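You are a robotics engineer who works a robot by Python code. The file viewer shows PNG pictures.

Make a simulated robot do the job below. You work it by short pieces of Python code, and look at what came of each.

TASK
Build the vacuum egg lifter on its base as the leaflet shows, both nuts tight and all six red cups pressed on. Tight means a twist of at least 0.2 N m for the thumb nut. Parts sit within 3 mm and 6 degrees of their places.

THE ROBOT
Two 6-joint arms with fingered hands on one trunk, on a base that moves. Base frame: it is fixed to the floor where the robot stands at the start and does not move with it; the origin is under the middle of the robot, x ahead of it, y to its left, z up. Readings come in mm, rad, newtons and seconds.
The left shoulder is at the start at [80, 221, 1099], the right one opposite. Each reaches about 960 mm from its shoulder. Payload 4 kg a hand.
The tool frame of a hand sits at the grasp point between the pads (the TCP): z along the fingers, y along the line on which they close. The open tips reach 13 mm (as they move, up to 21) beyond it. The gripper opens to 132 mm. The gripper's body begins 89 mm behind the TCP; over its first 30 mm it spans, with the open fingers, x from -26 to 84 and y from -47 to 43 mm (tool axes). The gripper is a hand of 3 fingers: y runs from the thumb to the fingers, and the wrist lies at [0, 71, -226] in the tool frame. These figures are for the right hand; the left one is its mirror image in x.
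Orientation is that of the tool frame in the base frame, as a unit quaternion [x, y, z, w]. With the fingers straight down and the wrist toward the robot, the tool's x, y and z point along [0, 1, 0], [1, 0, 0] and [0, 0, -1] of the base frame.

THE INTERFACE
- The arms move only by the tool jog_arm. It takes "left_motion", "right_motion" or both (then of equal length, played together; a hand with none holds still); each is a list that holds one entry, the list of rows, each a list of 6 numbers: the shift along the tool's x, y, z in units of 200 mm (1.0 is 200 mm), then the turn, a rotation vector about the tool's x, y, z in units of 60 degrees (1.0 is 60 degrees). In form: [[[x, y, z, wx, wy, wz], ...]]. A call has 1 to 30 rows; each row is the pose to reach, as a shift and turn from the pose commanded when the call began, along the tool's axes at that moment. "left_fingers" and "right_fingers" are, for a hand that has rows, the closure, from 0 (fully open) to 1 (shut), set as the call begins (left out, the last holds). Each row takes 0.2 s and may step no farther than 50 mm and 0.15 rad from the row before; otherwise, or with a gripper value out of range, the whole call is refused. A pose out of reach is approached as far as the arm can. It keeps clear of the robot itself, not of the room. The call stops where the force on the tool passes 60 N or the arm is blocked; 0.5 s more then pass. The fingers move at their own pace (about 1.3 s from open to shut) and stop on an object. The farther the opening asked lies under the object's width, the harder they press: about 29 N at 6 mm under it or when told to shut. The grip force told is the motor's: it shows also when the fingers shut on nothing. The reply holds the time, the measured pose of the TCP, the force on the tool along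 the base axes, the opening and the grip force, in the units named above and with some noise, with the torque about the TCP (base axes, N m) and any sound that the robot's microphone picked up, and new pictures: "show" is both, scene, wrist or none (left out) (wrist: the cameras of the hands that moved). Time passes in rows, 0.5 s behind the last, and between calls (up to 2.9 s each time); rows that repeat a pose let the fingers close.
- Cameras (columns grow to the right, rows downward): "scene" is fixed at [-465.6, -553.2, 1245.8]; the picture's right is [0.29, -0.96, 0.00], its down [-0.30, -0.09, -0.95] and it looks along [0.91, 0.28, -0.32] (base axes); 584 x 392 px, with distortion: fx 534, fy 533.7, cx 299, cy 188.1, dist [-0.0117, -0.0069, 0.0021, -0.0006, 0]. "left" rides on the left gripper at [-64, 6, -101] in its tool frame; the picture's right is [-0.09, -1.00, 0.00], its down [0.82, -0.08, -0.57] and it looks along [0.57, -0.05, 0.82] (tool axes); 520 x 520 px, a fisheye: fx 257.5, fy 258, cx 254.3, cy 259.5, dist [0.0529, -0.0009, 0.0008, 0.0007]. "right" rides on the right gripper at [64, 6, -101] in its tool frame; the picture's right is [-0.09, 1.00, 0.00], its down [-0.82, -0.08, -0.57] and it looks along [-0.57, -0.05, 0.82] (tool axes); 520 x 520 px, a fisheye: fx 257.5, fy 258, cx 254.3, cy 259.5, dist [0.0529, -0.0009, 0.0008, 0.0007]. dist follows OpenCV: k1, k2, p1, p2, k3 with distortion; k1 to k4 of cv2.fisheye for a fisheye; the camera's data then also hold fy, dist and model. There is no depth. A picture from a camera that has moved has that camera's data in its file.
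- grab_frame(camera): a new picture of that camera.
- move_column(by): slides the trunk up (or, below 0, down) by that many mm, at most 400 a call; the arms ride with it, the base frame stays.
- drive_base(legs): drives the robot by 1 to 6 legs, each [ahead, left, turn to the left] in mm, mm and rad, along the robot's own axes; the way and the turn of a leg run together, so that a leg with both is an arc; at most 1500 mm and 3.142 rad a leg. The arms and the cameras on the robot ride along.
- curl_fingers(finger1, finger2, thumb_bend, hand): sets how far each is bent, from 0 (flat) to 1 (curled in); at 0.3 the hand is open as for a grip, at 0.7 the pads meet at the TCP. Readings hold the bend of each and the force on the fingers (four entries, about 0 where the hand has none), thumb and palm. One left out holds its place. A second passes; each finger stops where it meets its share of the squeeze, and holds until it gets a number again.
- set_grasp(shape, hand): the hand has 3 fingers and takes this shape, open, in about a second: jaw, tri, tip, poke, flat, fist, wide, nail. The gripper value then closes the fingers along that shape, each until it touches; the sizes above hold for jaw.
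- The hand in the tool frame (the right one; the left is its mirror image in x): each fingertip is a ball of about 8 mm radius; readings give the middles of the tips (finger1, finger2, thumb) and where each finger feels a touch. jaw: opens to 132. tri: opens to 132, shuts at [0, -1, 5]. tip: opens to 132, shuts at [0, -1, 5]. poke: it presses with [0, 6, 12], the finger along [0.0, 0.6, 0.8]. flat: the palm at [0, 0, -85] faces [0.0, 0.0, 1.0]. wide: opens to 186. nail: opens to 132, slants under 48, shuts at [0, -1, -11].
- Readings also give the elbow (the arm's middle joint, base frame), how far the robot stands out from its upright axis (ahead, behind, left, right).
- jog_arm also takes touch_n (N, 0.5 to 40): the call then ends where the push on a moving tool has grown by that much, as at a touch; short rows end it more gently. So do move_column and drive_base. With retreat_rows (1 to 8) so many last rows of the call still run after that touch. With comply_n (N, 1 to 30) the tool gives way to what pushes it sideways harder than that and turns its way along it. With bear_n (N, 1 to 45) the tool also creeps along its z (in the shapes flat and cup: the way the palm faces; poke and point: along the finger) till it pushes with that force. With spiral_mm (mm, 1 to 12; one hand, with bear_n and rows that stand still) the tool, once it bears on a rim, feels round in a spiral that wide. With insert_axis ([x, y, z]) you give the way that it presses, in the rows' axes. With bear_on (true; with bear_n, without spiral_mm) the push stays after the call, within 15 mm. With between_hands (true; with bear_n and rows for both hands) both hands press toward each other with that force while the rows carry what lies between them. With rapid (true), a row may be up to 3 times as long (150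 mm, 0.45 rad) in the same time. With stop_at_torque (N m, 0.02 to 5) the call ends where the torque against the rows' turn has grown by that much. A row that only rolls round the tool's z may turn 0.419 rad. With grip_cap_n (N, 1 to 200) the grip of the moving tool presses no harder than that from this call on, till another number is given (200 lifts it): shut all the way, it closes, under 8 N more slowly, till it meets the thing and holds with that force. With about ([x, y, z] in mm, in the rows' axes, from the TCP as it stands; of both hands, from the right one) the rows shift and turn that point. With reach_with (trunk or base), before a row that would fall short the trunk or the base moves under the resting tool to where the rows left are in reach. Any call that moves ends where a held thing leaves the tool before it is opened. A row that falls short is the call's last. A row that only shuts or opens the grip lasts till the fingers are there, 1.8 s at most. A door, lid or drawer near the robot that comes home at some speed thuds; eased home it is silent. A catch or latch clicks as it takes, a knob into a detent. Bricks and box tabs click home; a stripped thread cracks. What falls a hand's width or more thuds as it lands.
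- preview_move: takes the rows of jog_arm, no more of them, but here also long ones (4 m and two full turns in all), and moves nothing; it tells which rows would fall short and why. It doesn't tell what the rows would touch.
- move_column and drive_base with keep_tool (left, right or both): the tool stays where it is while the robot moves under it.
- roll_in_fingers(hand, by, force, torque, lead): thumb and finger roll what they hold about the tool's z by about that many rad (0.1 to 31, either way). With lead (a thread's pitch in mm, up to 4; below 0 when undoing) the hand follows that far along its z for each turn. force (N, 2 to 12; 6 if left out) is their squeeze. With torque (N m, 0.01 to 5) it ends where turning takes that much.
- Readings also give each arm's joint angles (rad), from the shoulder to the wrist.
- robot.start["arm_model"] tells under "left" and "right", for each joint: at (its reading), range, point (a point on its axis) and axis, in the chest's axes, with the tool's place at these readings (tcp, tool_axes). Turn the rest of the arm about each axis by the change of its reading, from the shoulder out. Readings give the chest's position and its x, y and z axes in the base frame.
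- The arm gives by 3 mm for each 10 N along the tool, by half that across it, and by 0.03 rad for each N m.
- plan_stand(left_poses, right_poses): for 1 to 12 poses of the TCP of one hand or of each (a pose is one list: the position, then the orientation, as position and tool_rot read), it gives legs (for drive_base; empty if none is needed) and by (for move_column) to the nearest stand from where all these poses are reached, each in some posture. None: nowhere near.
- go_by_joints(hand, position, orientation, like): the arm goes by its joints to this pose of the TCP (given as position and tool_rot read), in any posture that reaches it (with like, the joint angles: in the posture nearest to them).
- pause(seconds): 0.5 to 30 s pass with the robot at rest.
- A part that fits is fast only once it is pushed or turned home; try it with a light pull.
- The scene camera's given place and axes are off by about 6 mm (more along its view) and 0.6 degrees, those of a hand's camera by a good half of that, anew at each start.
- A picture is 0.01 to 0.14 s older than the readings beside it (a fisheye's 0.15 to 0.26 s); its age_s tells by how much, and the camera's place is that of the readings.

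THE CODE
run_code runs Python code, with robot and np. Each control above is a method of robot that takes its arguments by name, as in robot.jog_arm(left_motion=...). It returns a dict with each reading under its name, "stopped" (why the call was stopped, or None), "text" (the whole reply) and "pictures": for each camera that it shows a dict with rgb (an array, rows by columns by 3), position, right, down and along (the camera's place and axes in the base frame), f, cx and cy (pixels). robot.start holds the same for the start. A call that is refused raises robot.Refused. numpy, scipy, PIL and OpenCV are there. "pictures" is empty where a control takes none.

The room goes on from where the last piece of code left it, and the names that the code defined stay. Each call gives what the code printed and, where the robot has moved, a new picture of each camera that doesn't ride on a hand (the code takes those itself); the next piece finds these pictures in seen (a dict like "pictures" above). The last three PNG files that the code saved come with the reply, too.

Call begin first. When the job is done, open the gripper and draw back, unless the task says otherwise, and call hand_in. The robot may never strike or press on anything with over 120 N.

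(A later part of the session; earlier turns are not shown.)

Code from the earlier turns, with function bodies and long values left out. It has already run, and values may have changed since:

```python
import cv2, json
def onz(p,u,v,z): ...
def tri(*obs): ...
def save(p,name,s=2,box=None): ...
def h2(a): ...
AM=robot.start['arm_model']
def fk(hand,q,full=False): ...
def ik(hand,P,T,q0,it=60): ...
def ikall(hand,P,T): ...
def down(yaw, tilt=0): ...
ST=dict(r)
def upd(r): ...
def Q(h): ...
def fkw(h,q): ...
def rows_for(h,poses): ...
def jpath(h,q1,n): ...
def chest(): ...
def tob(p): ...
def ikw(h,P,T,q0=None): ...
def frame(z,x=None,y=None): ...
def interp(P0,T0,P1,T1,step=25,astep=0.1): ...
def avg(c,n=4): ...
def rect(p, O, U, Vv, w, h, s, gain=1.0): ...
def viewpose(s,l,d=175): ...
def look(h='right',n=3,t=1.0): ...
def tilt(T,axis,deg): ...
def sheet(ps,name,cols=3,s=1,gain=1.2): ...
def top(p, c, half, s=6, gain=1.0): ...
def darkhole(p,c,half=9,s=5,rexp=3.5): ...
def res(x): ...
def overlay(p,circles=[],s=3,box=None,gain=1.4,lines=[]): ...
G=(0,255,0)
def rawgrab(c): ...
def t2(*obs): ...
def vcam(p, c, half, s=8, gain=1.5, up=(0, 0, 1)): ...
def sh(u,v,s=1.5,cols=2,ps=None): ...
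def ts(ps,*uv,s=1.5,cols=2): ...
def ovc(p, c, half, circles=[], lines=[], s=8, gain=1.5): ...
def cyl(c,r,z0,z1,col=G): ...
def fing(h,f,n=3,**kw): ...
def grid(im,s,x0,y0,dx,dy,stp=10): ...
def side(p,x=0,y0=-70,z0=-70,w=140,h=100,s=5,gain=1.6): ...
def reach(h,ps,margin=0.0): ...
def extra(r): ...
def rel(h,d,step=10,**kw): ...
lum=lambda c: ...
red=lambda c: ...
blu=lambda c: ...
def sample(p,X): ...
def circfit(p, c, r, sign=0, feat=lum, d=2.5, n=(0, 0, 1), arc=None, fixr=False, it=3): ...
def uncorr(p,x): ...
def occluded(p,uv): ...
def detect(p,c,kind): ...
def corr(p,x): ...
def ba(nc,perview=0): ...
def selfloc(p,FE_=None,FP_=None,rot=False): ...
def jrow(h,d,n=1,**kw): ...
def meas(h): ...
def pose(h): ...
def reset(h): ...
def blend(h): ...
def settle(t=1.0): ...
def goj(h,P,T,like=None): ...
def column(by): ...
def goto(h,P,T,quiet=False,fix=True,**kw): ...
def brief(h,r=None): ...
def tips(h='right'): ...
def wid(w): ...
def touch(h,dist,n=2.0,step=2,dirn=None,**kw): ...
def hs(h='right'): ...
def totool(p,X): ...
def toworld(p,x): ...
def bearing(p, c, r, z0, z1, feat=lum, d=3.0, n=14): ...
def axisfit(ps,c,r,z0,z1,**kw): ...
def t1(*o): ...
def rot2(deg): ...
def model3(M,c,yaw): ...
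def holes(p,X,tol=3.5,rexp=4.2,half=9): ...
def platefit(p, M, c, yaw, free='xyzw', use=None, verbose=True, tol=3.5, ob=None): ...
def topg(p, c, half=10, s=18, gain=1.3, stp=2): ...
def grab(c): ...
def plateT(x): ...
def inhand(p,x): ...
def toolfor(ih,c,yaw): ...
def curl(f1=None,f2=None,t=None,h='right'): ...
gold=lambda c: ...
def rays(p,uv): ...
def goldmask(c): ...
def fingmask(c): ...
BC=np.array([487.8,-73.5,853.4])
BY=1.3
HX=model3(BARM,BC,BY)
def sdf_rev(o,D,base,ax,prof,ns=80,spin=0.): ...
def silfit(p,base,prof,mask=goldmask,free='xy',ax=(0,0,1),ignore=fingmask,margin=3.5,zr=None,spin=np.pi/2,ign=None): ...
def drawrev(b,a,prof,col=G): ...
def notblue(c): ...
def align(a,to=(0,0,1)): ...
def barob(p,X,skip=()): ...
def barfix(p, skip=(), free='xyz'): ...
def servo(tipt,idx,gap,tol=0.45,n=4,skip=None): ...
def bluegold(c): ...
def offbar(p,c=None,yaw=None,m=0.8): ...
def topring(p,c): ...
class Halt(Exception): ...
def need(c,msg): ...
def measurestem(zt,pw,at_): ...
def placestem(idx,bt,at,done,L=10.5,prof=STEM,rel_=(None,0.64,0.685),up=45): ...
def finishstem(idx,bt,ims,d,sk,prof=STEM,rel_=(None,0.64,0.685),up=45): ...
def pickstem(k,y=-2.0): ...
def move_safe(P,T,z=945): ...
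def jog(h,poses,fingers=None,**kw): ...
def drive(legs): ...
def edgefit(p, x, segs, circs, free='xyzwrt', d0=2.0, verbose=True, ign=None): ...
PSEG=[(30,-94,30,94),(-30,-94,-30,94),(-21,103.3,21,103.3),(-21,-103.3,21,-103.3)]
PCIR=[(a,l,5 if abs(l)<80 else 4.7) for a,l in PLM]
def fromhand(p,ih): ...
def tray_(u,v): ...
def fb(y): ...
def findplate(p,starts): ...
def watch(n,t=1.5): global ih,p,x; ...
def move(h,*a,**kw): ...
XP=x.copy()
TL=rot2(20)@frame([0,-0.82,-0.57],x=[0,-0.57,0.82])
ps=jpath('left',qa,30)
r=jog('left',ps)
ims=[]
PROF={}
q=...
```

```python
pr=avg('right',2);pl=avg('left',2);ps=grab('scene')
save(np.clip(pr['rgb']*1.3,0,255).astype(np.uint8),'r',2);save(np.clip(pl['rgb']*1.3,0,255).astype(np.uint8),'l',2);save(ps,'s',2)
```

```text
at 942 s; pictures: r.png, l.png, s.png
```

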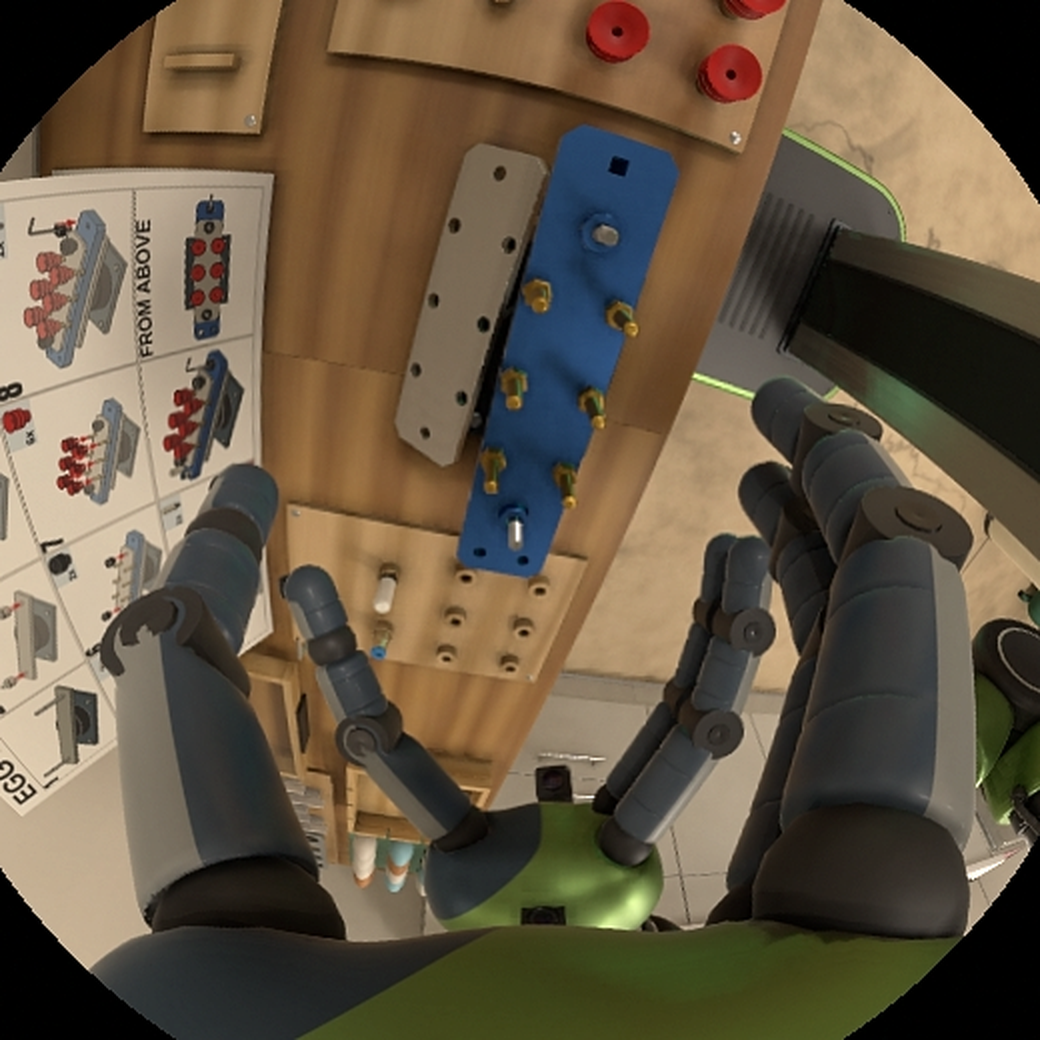

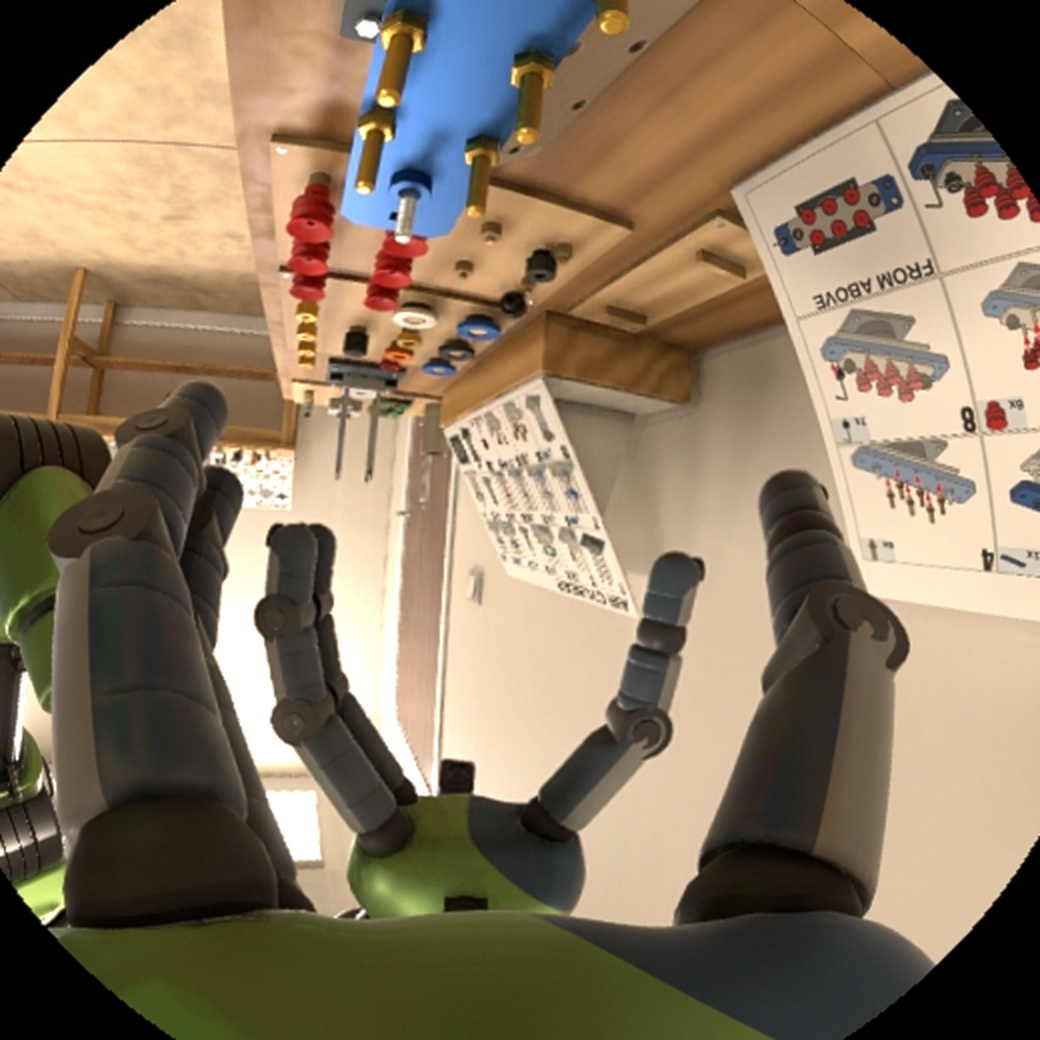

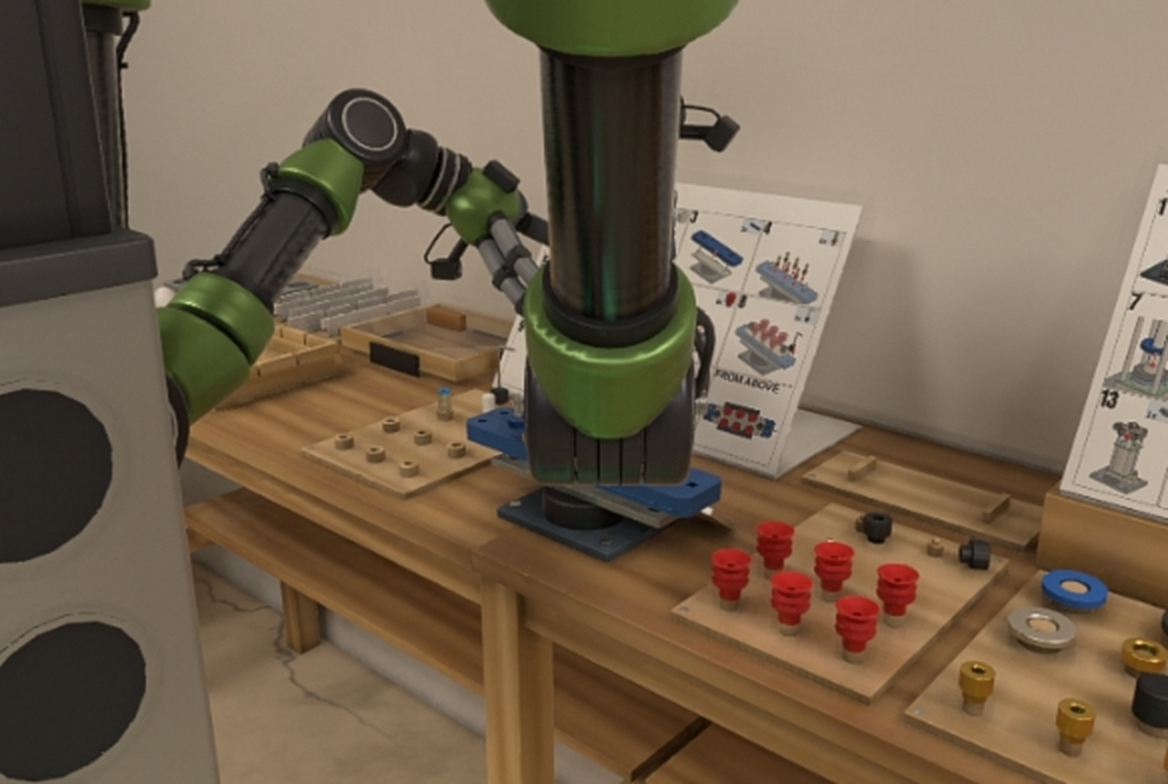

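```python
for j in robot.start['arm_model']['right']['joints'] if 'joints' in robot.start['arm_model']['right'] else [robot.start['arm_model']['right']]: print(j)
ims=[]
for w in (50,34,20,6):
    fing('right',wid(w),n=4,grip_cap_n=20);settle(0.6);pl=avg('left',2);pl['pose']=pose('right');hs()
    ims.append(side(pl,0,-70,-110,140,135,4,1.8))
sheet(ims,'side',2,1,1.0)
```

```text
{'at': [0.10193, 1.41319, 0.0, 2.29266, 0.06859, 1.88304, -0.05707], 'range': [[-1.8675, 1.8675], [-1.15192, 2.16421], [0.0, 0.0], [0.03491, 2.56563], [-2.86234, 2.86234], [-2.00713, 2.00713], [-3.00197, 3.00197]], 'point': [[76.6, -221.9, 103.8], [76.8, -221.9, 0.2], [187.4, -233.1, -17.2], [451.3, -260.1, -20.2], [424.6, -257.5, 92.5], [300.4, -245.1, 288.7], [255.6, -245.0, 234.9]], 'axis': [[0.0029, 0.0009, -1.0], [-0.1017, -0.9948, -0.0012], [0.0, 0.0, 0.0], [-0.1017, -0.9948, -0.0012], [-0.5343, 0.0536, 0.8436], [-0.044, -0.9984, 0.0356], [-0.6392, 0.0007, -0.769]], 'slides': [False, False, False, False, False, False, False], 'tcp': [230.7, -244.8, 62.8], 'tool_axes': [[0.0001, 1.0, 0.0009], [1.0, -0.0001, 0.0046], [0.0046, 0.0009, -1.0]]}
  w 50.9 g 0.1 ff [0.0, 0.0, 0.0, 0.1, 0.0, 0.1] tips [[12.0, 32.9, 5.2], [-12.0, 33.2, 5.1], [0.5, -34.0, 4.2]] F [0.18 0.08 0.4 ] Tq [ 0.    0.   -0.02]
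  w 33.4 g 0.1 ff [0.0, 0.0, 0.1, 0.0, 0.0, 0.0] tips [[11.7, 25.5, 4.9], [-11.4, 24.1, 5.0], [0.0, -26.5, 4.0]] F [-0.51 -0.57  0.1 ] Tq [-0.   -0.01  0.02]
  w 20.4 g 0.1 ff [0.0, 0.0, 0.0, 0.1, 0.1, 0.0] tips [[12.4, 18.1, 5.1], [-11.5, 16.6, 5.7], [-0.3, -18.9, 4.4]] F [-0.23 -0.22 -0.3 ] Tq [0.03 0.   0.02]
  w 6.6 g 0.0 ff [0.1, 0.0, 0.0, 0.0, 0.0, 0.1] tips [[12.4, 10.8, 4.4], [-12.0, 10.9, 5.3], [0.0, -11.7, 4.1]] F [ 0.62 -0.37 -0.4 ] Tq [0. 0. 0.]
at 951 s; pictures: scene, side.png
```

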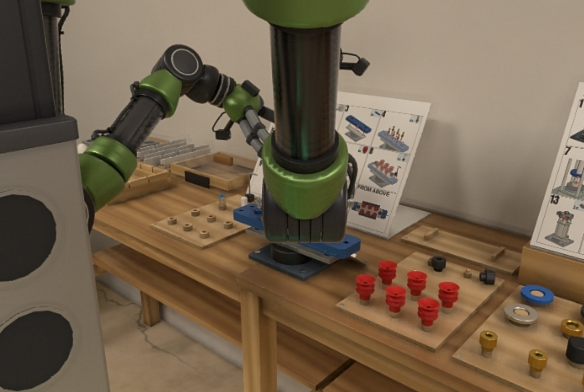

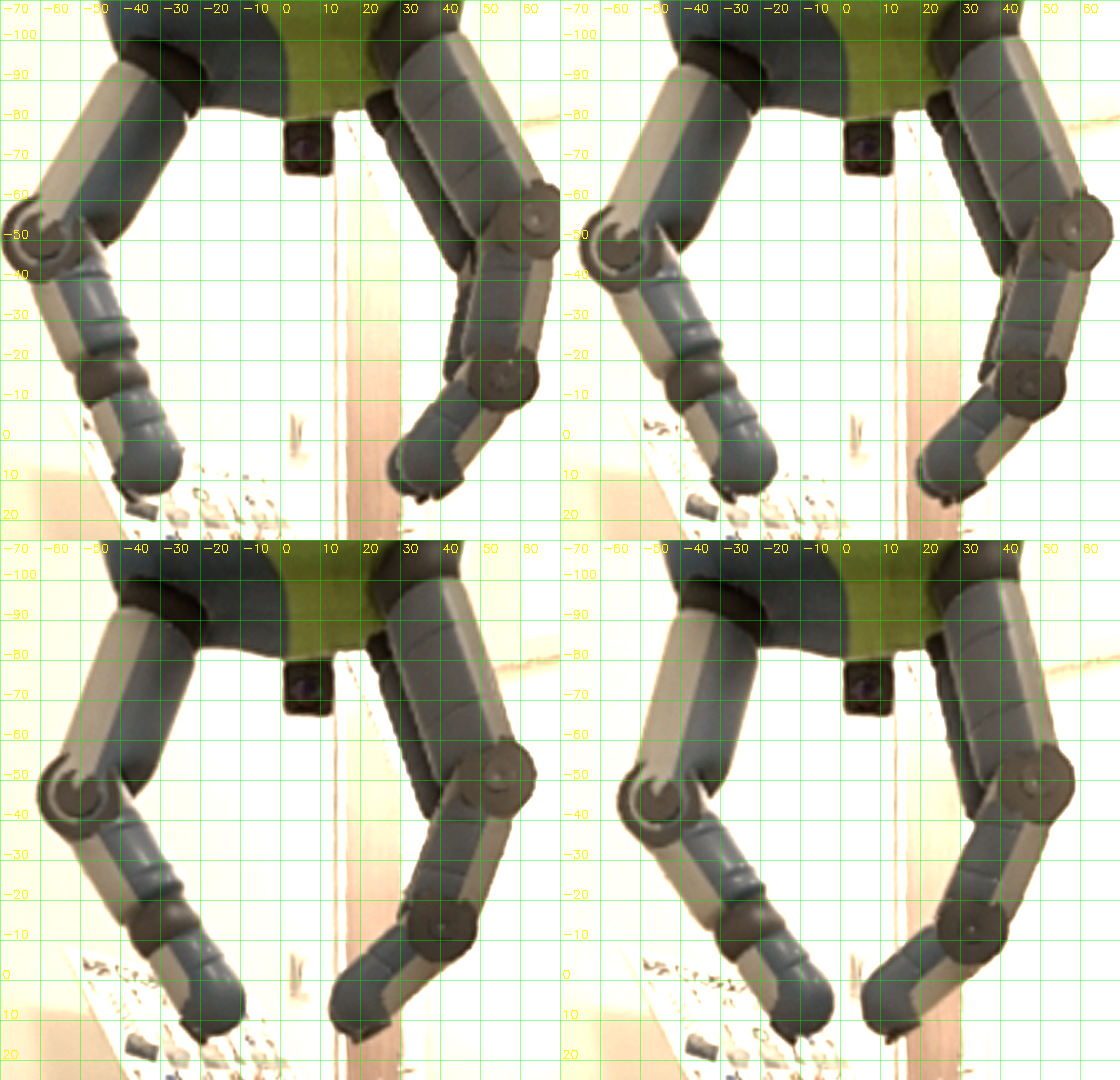

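```python
def handpts(w,h='right',part=None):
    # spheres (x,y,z,r) in tool frame, jaw shape
    def ip(a6,a34,a50): return np.array([np.interp(w,[6,34,50,132],[a6[i],a34[i],a50[i],a50[i]+(a50[i]-a34[i])*82/16*(0.8 if i==0 else 0)]) for i in (0,1)])
    th=[(np.array([-(w/2+8.7),4.5]),8.6),(ip((-23,-12),(-37,-14),(-43,-15)),9),(ip((-45,-45),(-55,-48),(-60,-50)),11),(np.array([-33,-95.]),13)]
    fi=[(np.array([w/2+7.8,5.2]),8.2),(ip((31,-12),(45,-13),(52,-15)),9),(ip((46,-48),(55,-51),(60,-53)),10),(np.array([33,-100.]),12)]
    out={}
    for nm,ch,x in (('t',th,0),('f1',fi,12),('f2',fi,-12)):
        S=[]
        for (a,ra),(b,rb) in zip(ch[:-1],ch[1:]):
            for t in np.linspace(0,1,8): S.append([x,*(a+(b-a)*t),ra+(rb-ra)*t])
        S.append([x,ch[0][0][0]+(-3 if nm=='t' else 1),14.5,1.5])
        out[nm]=np.array(S)
    B=[[x,y,z,12] for x in (-16,0,16) for y in (-35,-12,12,34) for z in (-97,-115,-130)]
    B+=[[x,6,-103,13] for x in (40,56,70)]
    B+=[[0,71*t,-138-88*t,42] for t in (0.25,0.5,0.75,1)]
    out['b']=np.array(B,float)
    if h=='left':
        for k in out: out[k][:,0]*=-1
    return out
def sdbox(X,c,half,R=np.eye(3)):
    q=abs((X-np.array(c,float))@R)-np.array(half,float);return np.linalg.norm(np.maximum(q,0),axis=1)+np.minimum(q.max(1),0)
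def sdcyl(X,c,r,z0,z1):
    q=np.c_[np.hypot(X[:,0]-c[0],X[:,1]-c[1])-r,abs(X[:,2]-(z0+z1)/2)-(z1-z0)/2];return np.linalg.norm(np.maximum(q,0),axis=1)+np.minimum(q.max(1),0)
CUPS=[(506.3,-270.3),(507.6,-325.4),(508.8,-380.4),(441.3,-271.8),(442.6,-326.8),(443.8,-381.9)]
OBS={'table':lambda X:sdbox(X,[630,0,678],[250,1500,100]),'rtray':lambda X:sdbox(X,[538,-323,782],[130,85,4]),
 'bar':lambda X:sdbox(X,BC-[0,0,9],[29.5,137.5,9],rot2(BY)),'basebar':lambda X:sdbox(X,[487.6,-73.5,816],[25,112,7],rot2(BY)),
 'stud0':lambda X:sdcyl(X,(485.5,14.5),4,820,885),'stud1':lambda X:sdcyl(X,(489.7,-161.5),4,820,885),
 'nut1':lambda X:sdcyl(X,(624,-305),13,786,810),'nut2':lambda X:sdcyl(X,(640,-395),18,786,812),
 'leaf':lambda X:np.maximum((686+0.536*(X[:,2]-778)-X[:,0])*0.881,np.maximum(-153-X[:,1],X[:,1]-260))}
for i,c in enumerate([(571,-286),(573,-356),(632,-286),(635,-356)]): OBS['peg%d'%i]=lambda X,c=c:sdcyl(X,c,7,786,800)
for i,c in enumerate(CUPS): OBS['cup%d'%i]=lambda X,c=c:sdcyl(X,c,16,786,828)
for i in range(6): OBS['stem%d'%i]=lambda X,c=HX[i]:sdcyl(X,c,4,850,889.4)
def clear(P,T,w,h='right',skip=(),n=3):
    H=handpts(w,h);res=[]
    for k,S in H.items():
        X=S[:,:3]@T.T+P
        for o,f in OBS.items():
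            if o not in skip: res.append((round(float((f(X)-S[:,3]).min()),1),k,o))
    return sorted(res)[:n]
Rp=plateT(XP);u_=-Rp[:,0];v_=Rp[:,1];n_=Rp[:,2];print(u_,v_,n_)
def pinchpose(phi,psi,s,dep,w,gap=2.0,rho=0):
    T=frame(np.cos(np.radians(phi))*v_-np.sin(np.radians(phi))*n_,y=n_);T=tilt(T,n_,psi);T=tilt(T,v_,rho)
    ball=XP[:3]+u_*s+v_*(-103.3+dep)-n_*(6+8.6+gap)
    return ball-T@[0,-(w/2+8.7),4.5],T
for phi in (15,25,35,45):
  for psi in (0,-15,-30,-45):
    P,T=pinchpose(phi,psi,7,14,24);print(phi,psi,np.round(T[:,2],2),np.round(-0.64*T[:,1]+0.77*T[:,2],2),clear(P,T,24),[np.round(q,2).tolist() for q in ikw('right',P,T)][:2])
```

```text
[-0.79  0.04  0.61] [0.05 1.   0.  ] [ 0.61 -0.03  0.79]
15 0 [-0.11  0.97 -0.2 ] [-0.47  0.6  -0.65] [(-14.8, 't', 'rtray'), (-11.7, 'b', 'cup0'), (-10.0, 't', 'table')] [[-0.07, 0.3, 0.0, 1.11, 0.73, -1.89, -1.17], [-0.07, 0.3, 0.0, 1.11, -2.41, 1.89, 1.98]]
15 -15 [ 0.09  0.93 -0.36] [-0.35  0.58 -0.74] [(-22.7, 't', 'cup0'), (-20.3, 'b', 'cup0'), (-8.9, 'b', 'cup1')] [[-0.1, 0.17, 0.0, 1.39, 0.68, -1.86, -0.86], [-0.1, 0.17, 0.0, 1.39, -2.46, 1.86, 2.28]]
15 -30 [ 0.27  0.82 -0.5 ] [-0.24  0.51 -0.82] [(-15.6, 'b', 'cup0'), (-11.4, 't', 'cup0'), (4.5, 't', 'rtray')] [[-0.16, 0.07, 0.0, 1.6, 0.59, -1.81, -0.55], [-0.16, 0.07, 0.0, 1.6, -2.55, 1.81, 2.59]]
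15 -45 [ 0.42  0.66 -0.62] [-0.15  0.42 -0.9 ] [(1.3, 'b', 'cup0'), (4.4, 't', 'table'), (5.9, 't', 'basebar')] [[-0.26, 0.01, 0.0, 1.74, 0.47, -1.77, -0.24], [-0.26, 0.01, 0.0, 1.74, -2.67, 1.77, 2.9]]
25 0 [-0.21  0.92 -0.33] [-0.53  0.46 -0.72] [(-9.8, 't', 'rtray'), (-3.1, 'b', 'cup0'), (-1.8, 't', 'table')] [[-0.12, 0.36, 0.0, 1.1, 0.59, -1.97, -1.15], [-0.12, 0.36, 0.0, 1.1, -2.55, 1.97, 1.99]]
25 -15 [-0.03  0.88 -0.48] [-0.44  0.44 -0.79] [(-11.9, 't', 'cup0'), (-8.7, 'b', 'cup0'), (-0.1, 't', 'rtray')] [[-0.15, 0.25, 0.0, 1.35, 0.57, -1.97, -0.84], [-0.15, 0.25, 0.0, 1.35, -2.58, 1.97, 2.3]]
25 -30 [ 0.14  0.78 -0.61] [-0.36  0.39 -0.85] [(-5.5, 't', 'cup0'), (-2.8, 'b', 'cup0'), (4.6, 't', 'table')] [[-0.2, 0.17, 0.0, 1.53, 0.51, -1.96, -0.53], [-0.2, 0.17, 0.0, 1.53, -2.63, 1.96, 2.61]]
25 -45 [ 0.28  0.63 -0.73] [-0.3   0.32 -0.9 ] [(3.7, 't', 'basebar'), (3.7, 't', 'table'), (6.3, 't', 'bar')] [[-0.28, 0.12, 0.0, 1.65, 0.43, -1.95, -0.23], [-0.28, 0.12, 0.0, 1.65, -2.71, 1.95, 2.92]]
35 0 [-0.31  0.84 -0.45] [-0.57  0.29 -0.77] [(-1.6, 't', 'rtray'), (5.4, 't', 'table'), (8.7, 'b', 'peg0')] []
35 -15 [-0.14  0.8  -0.58] [-0.52  0.28 -0.81] [(0.0, 't', 'cup0'), (5.0, 't', 'table'), (7.9, 'b', 'cup0')] []
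35 -30 [ 0.01  0.71 -0.7 ] [-0.47  0.25 -0.85] [(3.1, 't', 'cup0'), (4.1, 't', 'table'), (6.8, 't', 'basebar')] []
35 -45 [ 0.14  0.57 -0.81] [-0.43  0.21 -0.88] [(2.0, 't', 'basebar'), (2.4, 't', 'bar'), (3.2, 't', 'table')] []
45 0 [-0.39  0.73 -0.56] [-0.6   0.12 -0.79] [(5.2, 't', 'table'), (6.6, 't', 'rtray'), (13.2, 't', 'basebar')] []
45 -15 [-0.25  0.7  -0.67] [-0.58  0.12 -0.8 ] [(4.5, 't', 'table'), (10.4, 't', 'basebar'), (10.6, 't', 'cup0')] []
45 -30 [-0.12  0.62 -0.78] [-0.57  0.11 -0.82] [(3.7, 't', 'table'), (6.3, 't', 'basebar'), (10.6, 't', 'bar')] []
45 -45 [-0.01  0.5  -0.87] [-0.55  0.09 -0.83] [(-1.3, 't', 'bar'), (1.3, 't', 'basebar'), (3.1, 't', 'table')] []
at 951 s; pictures: none, as the robot has not moved
```

```python
OBS['ltray']=lambda X:sdbox(X,[535,175,782],[130,90,4])
OBS['sil']=lambda X:sdcyl(X,(562,143),8,786,832);OBS['fit']=lambda X:sdcyl(X,(560.5,218.4),8,786,820);OBS['feel']=lambda X:sdcyl(X,(625,185),25,786,882)
def pinchL(phi,psi,s,dep,w,gap=2.0,rho=0):
    T=frame(-np.cos(np.radians(phi))*v_-np.sin(np.radians(phi))*n_,y=n_);T=tilt(T,n_,-psi);T=tilt(T,v_,rho)
    ball=XP[:3]+u_*s+v_*(103.3-dep)-n_*(6+8.6+gap)
    return ball-T@[0,-(w/2+8.7),4.5],T
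for phi in (15,22,30,38):
  for psi in (0,-10,-20,-30):
    P,T=pinchL(phi,psi,7,14,24);print(phi,psi,np.round(T[:,2],2),np.round(-0.64*T[:,1]+0.77*T[:,2],2),clear(P,T,24,'left',n=4),[np.round(q,2).tolist() for q in ikw('left',P,T)][:1])
pr=avg('right',3);save(top(pr,[560,20,790],130,4,1.5),'t',1)
```

```text
15 0 [-0.21 -0.96 -0.21] [-0.53 -0.55 -0.65] [(-39.5, 'b', 'feel'), (-9.9, 't', 'table'), (-9.1, 'b', 'sil'), (-5.8, 'b', 'ltray')] []
15 -10 [-0.07 -0.95 -0.31] [-0.45 -0.55 -0.71] [(-20.0, 'b', 'feel'), (-6.9, 'b', 'sil'), (-3.8, 't', 'table'), (3.5, 't', 'ltray')] []
15 -20 [ 0.06 -0.91 -0.41] [-0.37 -0.52 -0.77] [(2.1, 't', 'table'), (6.5, 'b', 'sil'), (8.0, 'b', 'feel'), (11.0, 't', 'basebar')] []
15 -30 [ 0.18 -0.85 -0.5 ] [-0.29 -0.49 -0.82] [(0.1, 'b', 'bar'), (3.8, 't', 'basebar'), (5.2, 't', 'bar'), (5.5, 't', 'table')] []
22 0 [-0.28 -0.91 -0.3 ] [-0.56 -0.45 -0.7 ] [(-27.7, 'b', 'feel'), (-4.8, 'b', 'sil'), (-4.2, 't', 'table'), (2.9, 't', 'ltray')] []
22 -10 [-0.15 -0.91 -0.4 ] [-0.5  -0.44 -0.75] [(-10.9, 'b', 'feel'), (-6.6, 'b', 'sil'), (2.1, 't', 'table'), (9.7, 't', 'ltray')] []
22 -20 [-0.02 -0.87 -0.49] [-0.43 -0.42 -0.8 ] [(5.0, 'b', 'sil'), (5.5, 't', 'table'), (9.6, 't', 'basebar'), (12.5, 'b', 'feel')] []
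22 -30 [ 0.1  -0.81 -0.58] [-0.37 -0.39 -0.84] [(0.1, 't', 'bar'), (1.3, 't', 'basebar'), (3.2, 'b', 'bar'), (4.9, 't', 'table')] []
30 0 [-0.35 -0.85 -0.4 ] [-0.59 -0.32 -0.74] [(-2.9, 'b', 'feel'), (2.4, 't', 'table'), (6.8, 'b', 'sil'), (10.3, 't', 'ltray')] []
30 -10 [-0.23 -0.84 -0.49] [-0.54 -0.31 -0.78] [(5.3, 'b', 'sil'), (5.5, 't', 'table'), (7.1, 'b', 'feel'), (15.9, 't', 'ltray')] []
30 -20 [-0.11 -0.81 -0.58] [-0.49 -0.3  -0.82] [(5.1, 't', 'table'), (10.0, 't', 'basebar'), (12.3, 't', 'bar'), (12.6, 'b', 'bar')] []
30 -30 [ 0.   -0.75 -0.66] [-0.45 -0.28 -0.85] [(-0.6, 't', 'bar'), (1.0, 'b', 'bar'), (1.8, 't', 'basebar'), (4.4, 't', 'table')] []
38 0 [-0.42 -0.77 -0.49] [-0.61 -0.18 -0.78] [(5.5, 't', 'table'), (16.9, 't', 'ltray'), (18.3, 'b', 'feel'), (23.5, 'f2', 'table')] []
38 -10 [-0.31 -0.76 -0.57] [-0.58 -0.18 -0.8 ] [(5.2, 't', 'table'), (19.6, 't', 'basebar'), (20.9, 'f2', 'table'), (21.2, 't', 'ltray')] []
38 -20 [-0.2  -0.73 -0.65] [-0.55 -0.17 -0.82] [(4.6, 't', 'table'), (12.5, 't', 'basebar'), (14.3, 't', 'bar'), (16.4, 'b', 'bar')] []
38 -30 [-0.1  -0.68 -0.73] [-0.52 -0.16 -0.84] [(3.5, 't', 'bar'), (4.0, 't', 'table'), (5.5, 't', 'basebar'), (8.5, 'b', 'bar')] []
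at 951 s; pictures: t.png
```

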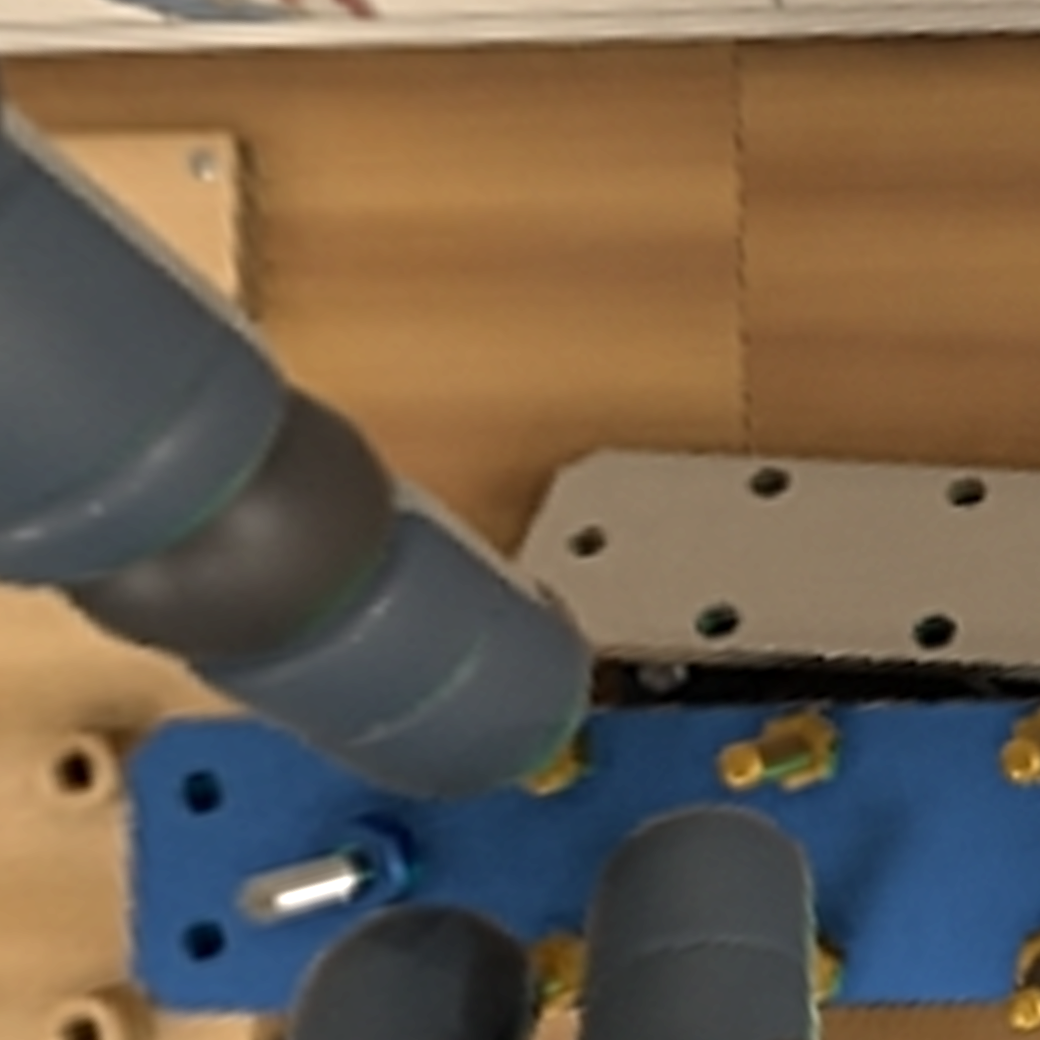

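```python
print(chest(),ST['robot x, y, heading']);print([k for k in ST if 'left' not in k and 'right' not in k]);print({k:ST[k] for k in ST if 'stand' in k or 'elbow' in k or 'column' in k})
Pp,Tp=pinchL(34,-13,7,15,24);print(Pp,Tp,clear(Pp,Tp,24,'left',n=6))
Tq=tilt(frame([0,-1,0],y=[0,0,1]),[0,0,1],13);Pq=np.array([487,42,892.])
print(Tq)
c0,C0=chest();rg=np.array(AM['left']['range'])
def marg(q): return float(np.minimum(q-rg[:,0],rg[:,1]-q)[[0,1,3,4,5,6]].min())
res=[]
for dl in (0,100,200,300):
  for dz in (0,60,120):
    for da in (0,-50):
      c=c0+[da,dl,dz];o=[]
      for P,T in ((Pp,Tp),(Pp+n_*100,Tp),(Pq,Tq)):
        q,e=ik('left',C0.T@(P-c),C0.T@T,[0,0.3,0,1.2,-0.7,-1.8,1.0],80);o.append((round(marg(q),2) if e<2e-3 else -1,np.round(q,2).tolist()))
      print(da,dl,dz,o[0],o[1][0],o[2])
```

```text
(array([  52.95, -195.65, 1345.8 ]), array([[ 1., -0.,  0.],
       [ 0.,  1.,  0.],
       [-0., -0.,  1.]])) [-36.5, -199.9, -0.436]
['stopped', 'text', 'clock', 'robot x, y, heading', 'stands out', 'chest position', 'chest axes', 'stops so far', 'pictures', 'heard']
{'left_elbow': [74.8, -26.0, 972.5], 'right_elbow': [119.0, -382.0, 1016.4], 'stands out': [538.0, 290.0, 354.0, 321.0]}
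[551.93  -9.5  806.61] [[ 0.78  0.58 -0.23]
 [ 0.19 -0.58 -0.8 ]
 [-0.59  0.58 -0.56]] [(5.3, 't', 'table'), (15.0, 'b', 'sil'), (16.2, 't', 'basebar'), (19.2, 'b', 'feel'), (21.1, 't', 'ltray'), (21.4, 't', 'bar')]
[[ 0.97  0.    0.22]
 [ 0.22  0.   -0.97]
 [ 0.    1.    0.  ]]
0 0 0 (-1, [0.2, 0.42, 0.0, 1.14, 0.15, -2.01, -1.46]) -1 (0.05, [0.66, 0.01, 0.0, 1.64, 0.85, -1.95, -1.79])
-50 0 0 (-1, [0.18, 0.6, 0.0, 0.84, 0.15, -2.01, -1.46]) -1 (0.12, [0.59, 0.13, 0.0, 1.51, 0.85, -1.89, -1.76])
0 0 60 (0.04, [0.2, 0.46, 0.0, 0.88, 0.14, -1.97, -1.49]) -1 (0.17, [0.66, 0.03, 0.0, 1.44, 0.8, -1.83, -1.93])
-50 0 60 (0.28, [0.18, 0.78, 0.0, 0.31, 0.14, -1.72, -1.51]) -1 (0.24, [0.59, 0.15, 0.0, 1.3, 0.82, -1.76, -1.9])
0 0 120 (0.18, [0.2, 0.72, 0.0, 0.21, 0.13, -1.56, -1.55]) 0.2 (0.31, [0.66, 0.09, 0.0, 1.2, 0.78, -1.7, -2.07])
-50 0 120 (-1, [0.18, 0.65, 0.0, 0.43, 0.13, -1.71, -1.51]) -1 (0.38, [0.59, 0.21, 0.0, 1.03, 0.8, -1.62, -2.05])
0 100 0 (-1, [0.01, 0.38, 0.0, 1.19, 0.29, -2.01, -1.23]) -1 (0.23, [0.42, -0.12, 0.0, 1.78, 0.88, -1.78, -1.63])
-50 100 0 (-1, [0.01, 0.55, 0.0, 0.91, 0.27, -2.01, -1.26]) -1 (0.27, [0.37, -0.0, 0.0, 1.66, 0.88, -1.73, -1.6])
0 100 60 (0.05, [0.01, 0.42, 0.0, 0.94, 0.26, -1.96, -1.29]) -1 (0.34, [0.42, -0.11, 0.0, 1.59, 0.86, -1.67, -1.76])
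-50 100 60 (0.22, [0.01, 0.67, 0.0, 0.52, 0.24, -1.79, -1.33]) 0.18 (0.39, [0.37, 0.02, 0.0, 1.46, 0.86, -1.62, -1.73])
0 100 120 (0.34, [0.01, 0.57, 0.0, 0.5, 0.24, -1.67, -1.36]) 0.17 (0.46, [0.42, -0.06, 0.0, 1.36, 0.85, -1.54, -1.9])
-50 100 120 (-1, [0.01, 0.81, 0.0, 0.09, 0.23, -1.5, -1.4]) -1 (0.51, [0.37, 0.07, 0.0, 1.22, 0.86, -1.49, -1.88])
0 200 0 (-1, [-0.18, 0.41, 0.0, 1.15, 0.39, -2.01, -1.02]) -1 (0.46, [0.12, -0.2, 0.0, 1.85, 0.87, -1.55, -1.44])
-50 200 0 (0.03, [-0.17, 0.59, 0.0, 0.85, 0.37, -1.98, -1.08]) -1 (0.47, [0.1, -0.06, 0.0, 1.72, 0.86, -1.54, -1.42])
0 200 60 (0.12, [-0.18, 0.46, 0.0, 0.89, 0.36, -1.88, -1.1]) -1 (0.57, [0.12, -0.18, 0.0, 1.66, 0.88, -1.43, -1.57])
-50 200 60 (0.33, [-0.17, 0.75, 0.0, 0.37, 0.34, -1.67, -1.2]) -1 (0.58, [0.1, -0.05, 0.0, 1.53, 0.88, -1.42, -1.56])
0 200 120 (0.3, [-0.18, 0.66, 0.0, 0.33, 0.34, -1.55, -1.23]) 0.27 (0.69, [0.12, -0.13, 0.0, 1.43, 0.9, -1.32, -1.71])
-50 200 120 (-1, [-0.17, 0.84, 0.0, 0.03, 0.32, -1.44, -1.27]) -1 (0.7, [0.1, 0.0, 0.0, 1.29, 0.91, -1.31, -1.71])
0 300 0 (0.05, [-0.36, 0.5, 0.0, 1.0, 0.47, -1.95, -0.87]) -1 (0.7, [-0.2, -0.18, 0.0, 1.84, 0.81, -1.31, -1.22])
-50 300 0 (0.18, [-0.33, 0.71, 0.0, 0.63, 0.43, -1.82, -0.97]) 0.19 (0.68, [-0.18, -0.05, 0.0, 1.71, 0.81, -1.33, -1.24])
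0 300 60 (0.27, [-0.36, 0.58, 0.0, 0.68, 0.44, -1.74, -0.97]) 0.15 (0.82, [-0.2, -0.17, 0.0, 1.65, 0.85, -1.19, -1.35])
-50 300 60 (-1, [-0.33, 0.93, 0.0, 0.03, 0.41, -1.47, -1.12]) -1 (0.8, [-0.18, -0.04, 0.0, 1.52, 0.85, -1.21, -1.37])
0 300 120 (-1, [-0.36, 0.82, 0.0, 0.03, 0.43, -1.37, -1.14]) -1 (0.93, [-0.2, -0.12, 0.0, 1.42, 0.91, -1.07, -1.51])
-50 300 120 (-1, [-0.34, 0.63, 0.0, 0.53, 0.39, -1.63, -1.03]) -1 (0.92, [-0.18, 0.01, 0.0, 1.28, 0.92, -1.09, -1.53])
at 951 s; pictures: none, as the robot has not moved
```

```python
fing('right',0,n=3)
move('left',[500,100,1050],TL)
jog('left',jpath('left',[0.95,0.45,0,2.0,1.05,-1.69,-2.76],10));brief('left')
r=column(100);print(extra(r),chest()[0]);brief('left');brief('right')
c0,C0=chest()
for dl in (200,260):
 for dz in (0,-30):
  for phi,psi,rho in ((34,-13,0),(34,-10,-10),(34,-5,-20),(30,-10,-10),(30,-5,-20)):
    P,T=pinchL(phi,psi,7,15,24,rho=rho);c=c0+[0,dl,dz];o=[]
    for P1,T1 in ((P,T),(P+n_*50,T),(P+n_*100,T)):
        q,e=ik('left',C0.T@(P1-c),C0.T@T1,[0,0.3,0,1.2,0.3,-1.8,-1.0],80);o.append(round(marg(q),2) if e<2e-3 else -1)
    print(dl,dz,phi,psi,rho,o,clear(P,T,24,'left',n=4))
```

```text
l P [ 499.65   98.82 1046.1 ] yaw 199.7 z [0.275, -0.772, -0.572] F [-0.09 -0.04  0.1 ] w 131.8 g 0.0 []
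l P [ 542.19  262.2  1133.7 ] yaw 205.7 z [0.394, -0.687, -0.61] F [-0.13  0.05  0.  ] w 131.8 g 0.0 
[] [  53.98 -193.85 1443.6 ]
l P [ 542.47  262.78 1234.2 ] yaw 205.8 z [0.395, -0.686, -0.611] F [-0.41 -0.3  -0.1 ] w 131.8 g 0.2 
r P [ 519.81 -109.58 1129.4 ] yaw 199.9 z [0.001, -0.003, -1.0] F [-0.04  0.09 -0.4 ] w 131.5 g 0.1 
200 0 34 -13 0 [0.28, 0.2, 0.14] [(5.3, 't', 'table'), (15.0, 'b', 'sil'), (16.2, 't', 'basebar'), (19.2, 'b', 'feel')]
200 0 34 -10 -10 [0.32, 0.23, 0.16] [(4.9, 't', 'table'), (14.2, 'b', 'sil'), (17.9, 't', 'basebar'), (18.8, 't', 'ltray')]
200 0 34 -5 -20 [0.4, 0.31, 0.24] [(4.7, 't', 'table'), (14.3, 'b', 'sil'), (15.4, 'f1', 'bar'), (16.6, 't', 'ltray')]
200 0 30 -10 -10 [0.35, 0.26, 0.19] [(5.3, 't', 'table'), (5.4, 'b', 'sil'), (15.9, 't', 'ltray'), (17.9, 't', 'basebar')]
200 0 30 -5 -20 [0.43, 0.34, 0.27] [(3.8, 't', 'table'), (5.3, 'b', 'sil'), (13.3, 't', 'ltray'), (15.4, 'f1', 'bar')]
200 -30 34 -13 0 [0.15, 0.08, 0.02] [(5.3, 't', 'table'), (15.0, 'b', 'sil'), (16.2, 't', 'basebar'), (19.2, 'b', 'feel')]
200 -30 34 -10 -10 [0.21, 0.13, 0.07] [(4.9, 't', 'table'), (14.2, 'b', 'sil'), (17.9, 't', 'basebar'), (18.8, 't', 'ltray')]
200 -30 34 -5 -20 [0.3, 0.22, 0.15] [(4.7, 't', 'table'), (14.3, 'b', 'sil'), (15.4, 'f1', 'bar'), (16.6, 't', 'ltray')]
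200 -30 30 -10 -10 [0.24, 0.16, 0.1] [(5.3, 't', 'table'), (5.4, 'b', 'sil'), (15.9, 't', 'ltray'), (17.9, 't', 'basebar')]
200 -30 30 -5 -20 [0.33, 0.25, 0.18] [(3.8, 't', 'table'), (5.3, 'b', 'sil'), (13.3, 't', 'ltray'), (15.4, 'f1', 'bar')]
260 0 34 -13 0 [0.39, 0.3, 0.25] [(5.3, 't', 'table'), (15.0, 'b', 'sil'), (16.2, 't', 'basebar'), (19.2, 'b', 'feel')]
260 0 34 -10 -10 [0.39, 0.3, 0.24] [(4.9, 't', 'table'), (14.2, 'b', 'sil'), (17.9, 't', 'basebar'), (18.8, 't', 'ltray')]
260 0 34 -5 -20 [0.46, 0.37, 0.3] [(4.7, 't', 'table'), (14.3, 'b', 'sil'), (15.4, 'f1', 'bar'), (16.6, 't', 'ltray')]
260 0 30 -10 -10 [0.42, 0.33, 0.26] [(5.3, 't', 'table'), (5.4, 'b', 'sil'), (15.9, 't', 'ltray'), (17.9, 't', 'basebar')]
260 0 30 -5 -20 [0.5, 0.41, 0.33] [(3.8, 't', 'table'), (5.3, 'b', 'sil'), (13.3, 't', 'ltray'), (15.4, 'f1', 'bar')]
260 -30 34 -13 0 [0.23, 0.16, 0.11] [(5.3, 't', 'table'), (15.0, 'b', 'sil'), (16.2, 't', 'basebar'), (19.2, 'b', 'feel')]
260 -30 34 -10 -10 [0.28, 0.2, 0.14] [(4.9, 't', 'table'), (14.2, 'b', 'sil'), (17.9, 't', 'basebar'), (18.8, 't', 'ltray')]
260 -30 34 -5 -20 [0.36, 0.28, 0.21] [(4.7, 't', 'table'), (14.3, 'b', 'sil'), (15.4, 'f1', 'bar'), (16.6, 't', 'ltray')]
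260 -30 30 -10 -10 [0.31, 0.23, 0.17] [(5.3, 't', 'table'), (5.4, 'b', 'sil'), (15.9, 't', 'ltray'), (17.9, 't', 'basebar')]
260 -30 30 -5 -20 [0.4, 0.31, 0.24] [(3.8, 't', 'table'), (5.3, 'b', 'sil'), (13.3, 't', 'ltray'), (15.4, 'f1', 'bar')]
at 961 s; pictures: scene
```

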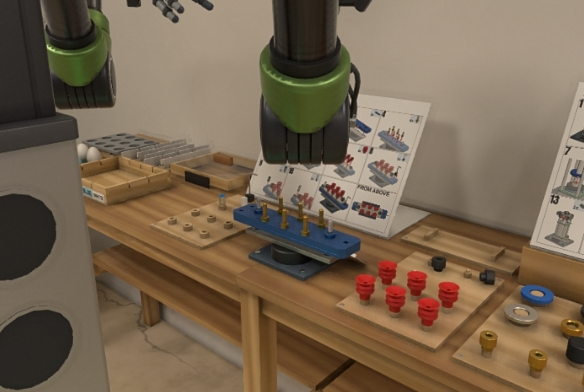

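```python
drive([[0,240,0]]);print(chest());brief('left');brief('right');print(Q('left'),Q('right'))
pr=avg('right',2);pl=avg('left',2);sheet([pr,pl],'v',2,1.6,1.2)
Pp,Tp=pinchL(35,-10,7,15,24,rho=-8);print(Pp,Tp,ikw('left',Pp,Tp),clear(Pp,Tp,24,'left',n=6))
```

```text
[] [63.1, 16.8, -0.42] [  51.74   45.2  1445.  ]
(array([  51.74,   45.2 , 1445.  ]), array([[ 1.  , -0.01,  0.  ],
       [ 0.01,  1.  ,  0.  ],
       [-0.  , -0.  ,  1.  ]]))
l P [ 537.35  507.77 1235.  ] yaw 206.2 z [0.402, -0.684, -0.61] F [-0.16  0.59  0.1 ] w 131.8 g 0.1 
r P [ 519.07  134.8  1130.3 ] yaw 200.4 z [0.0, -0.004, -1.0] F [-0.63 -0.07  0.1 ] w 131.5 g 0.1 
[ 0.95  0.46  0.    2.01  1.05 -1.7  -2.74] [-0.72  0.41  0.    2.06 -0.25 -1.79 -2.91]
[549.39  -9.79 808.38] [[ 0.86  0.46 -0.2 ]
 [ 0.13 -0.59 -0.8 ]
 [-0.49  0.66 -0.57]] [array([-0.28,  0.48,  0.  ,  0.76,  0.35, -1.64, -1.16]), array([-0.28,  0.48,  0.  ,  0.76, -2.79,  1.64,  1.98])] [(4.9, 't', 'table'), (16.4, 'b', 'sil'), (18.1, 't', 'basebar'), (19.7, 't', 'ltray'), (20.7, 'b', 'bar'), (22.1, 't', 'bar')]
at 964 s; pictures: scene, v.png
```

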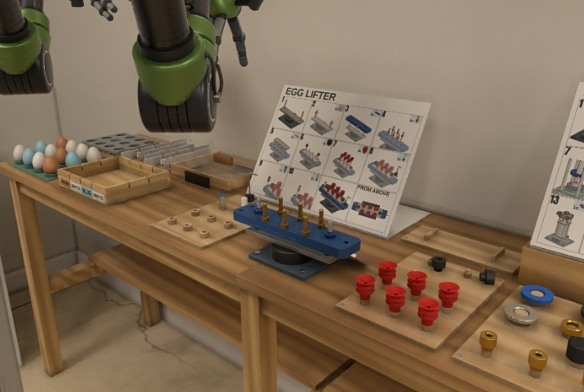

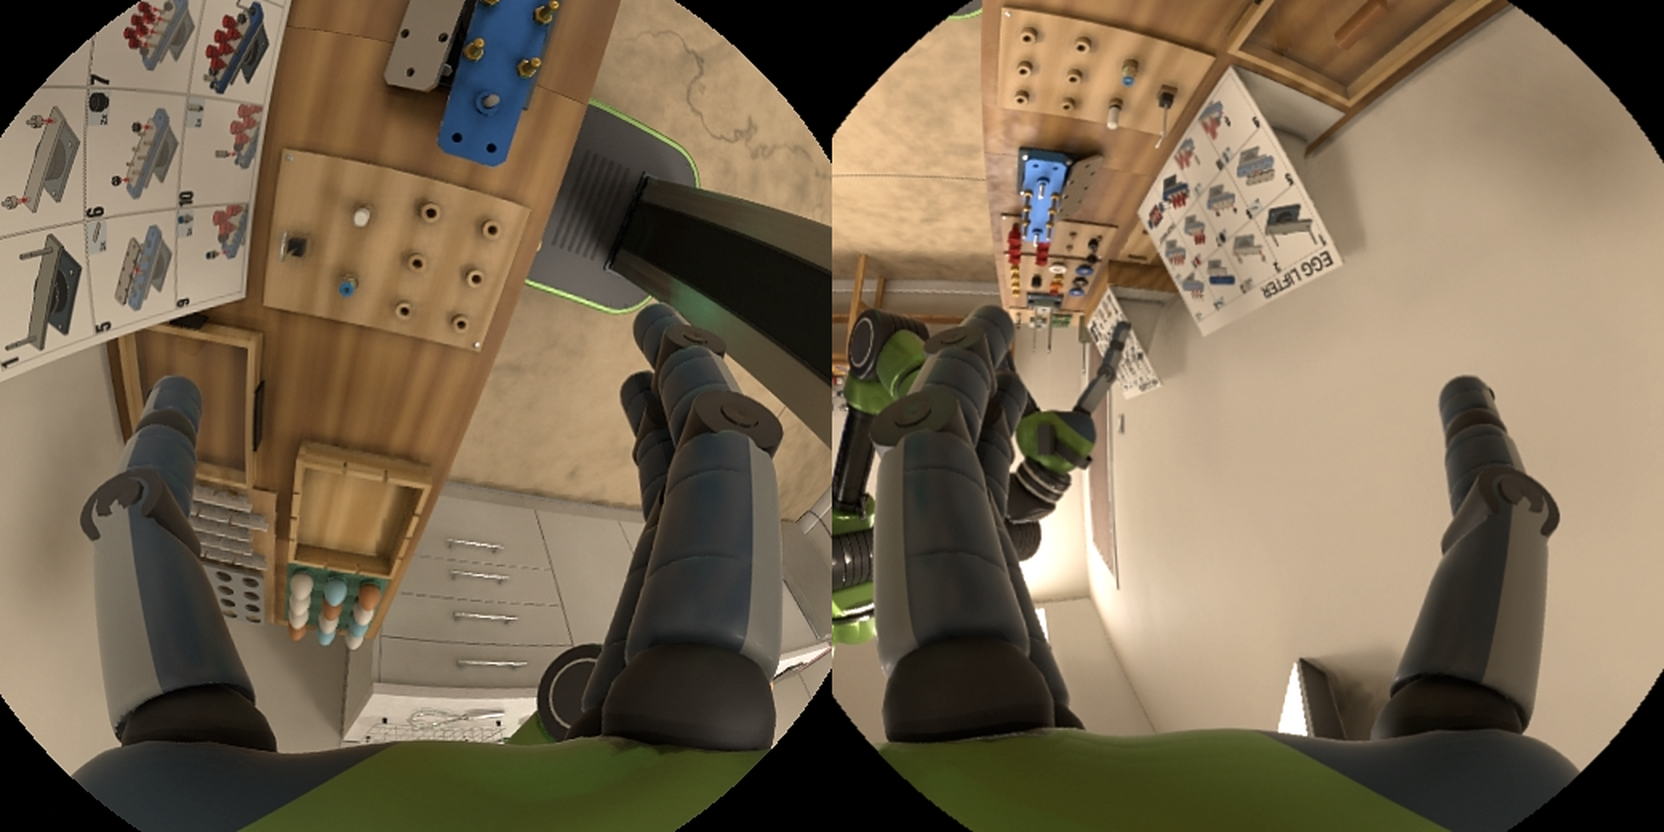

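```python
move('right',[575,150,960],down(180));p1=look()
move('right',[520,230,950],down(180));p2=look()
move('right',[560,30,940],down(180));p3=look()
sheet([p1,p2,p3],'v',3,1.2,1.3)
x=edgefit(p3,XP,PSEG,PCIR,d0=3);xb=barfix(p3)
sheet([vcam(p,[625,190,835],65,5) for p in (p1,p2,p3)],'f',3,1,1)
```

```text
r P [575.47 150.84 958.2 ] yaw 180.1 z [-0.003, -0.001, -1.0] F [-0.52 -1.01 -0.3 ] w 131.5 g 0.0 []
r P [517.2  231.79 951.  ] yaw 180.0 z [0.004, 0.002, -1.0] F [0.19 0.53 0.  ] w 131.5 g 0.1 []
r P [560.57  27.81 940.3 ] yaw 180.1 z [0.002, 0.003, -1.0] F [0.87 0.74 0.2 ] w 131.5 g 0.0 []
edge [550.41 -90.61 801.59  -2.91  37.24   1.72] 159 med 0.13
fit [488.45 -73.13 853.4    1.3    0.     0.  ] [6, 7] rms 0.09
at 973 s; pictures: scene, v.png, f.png
```

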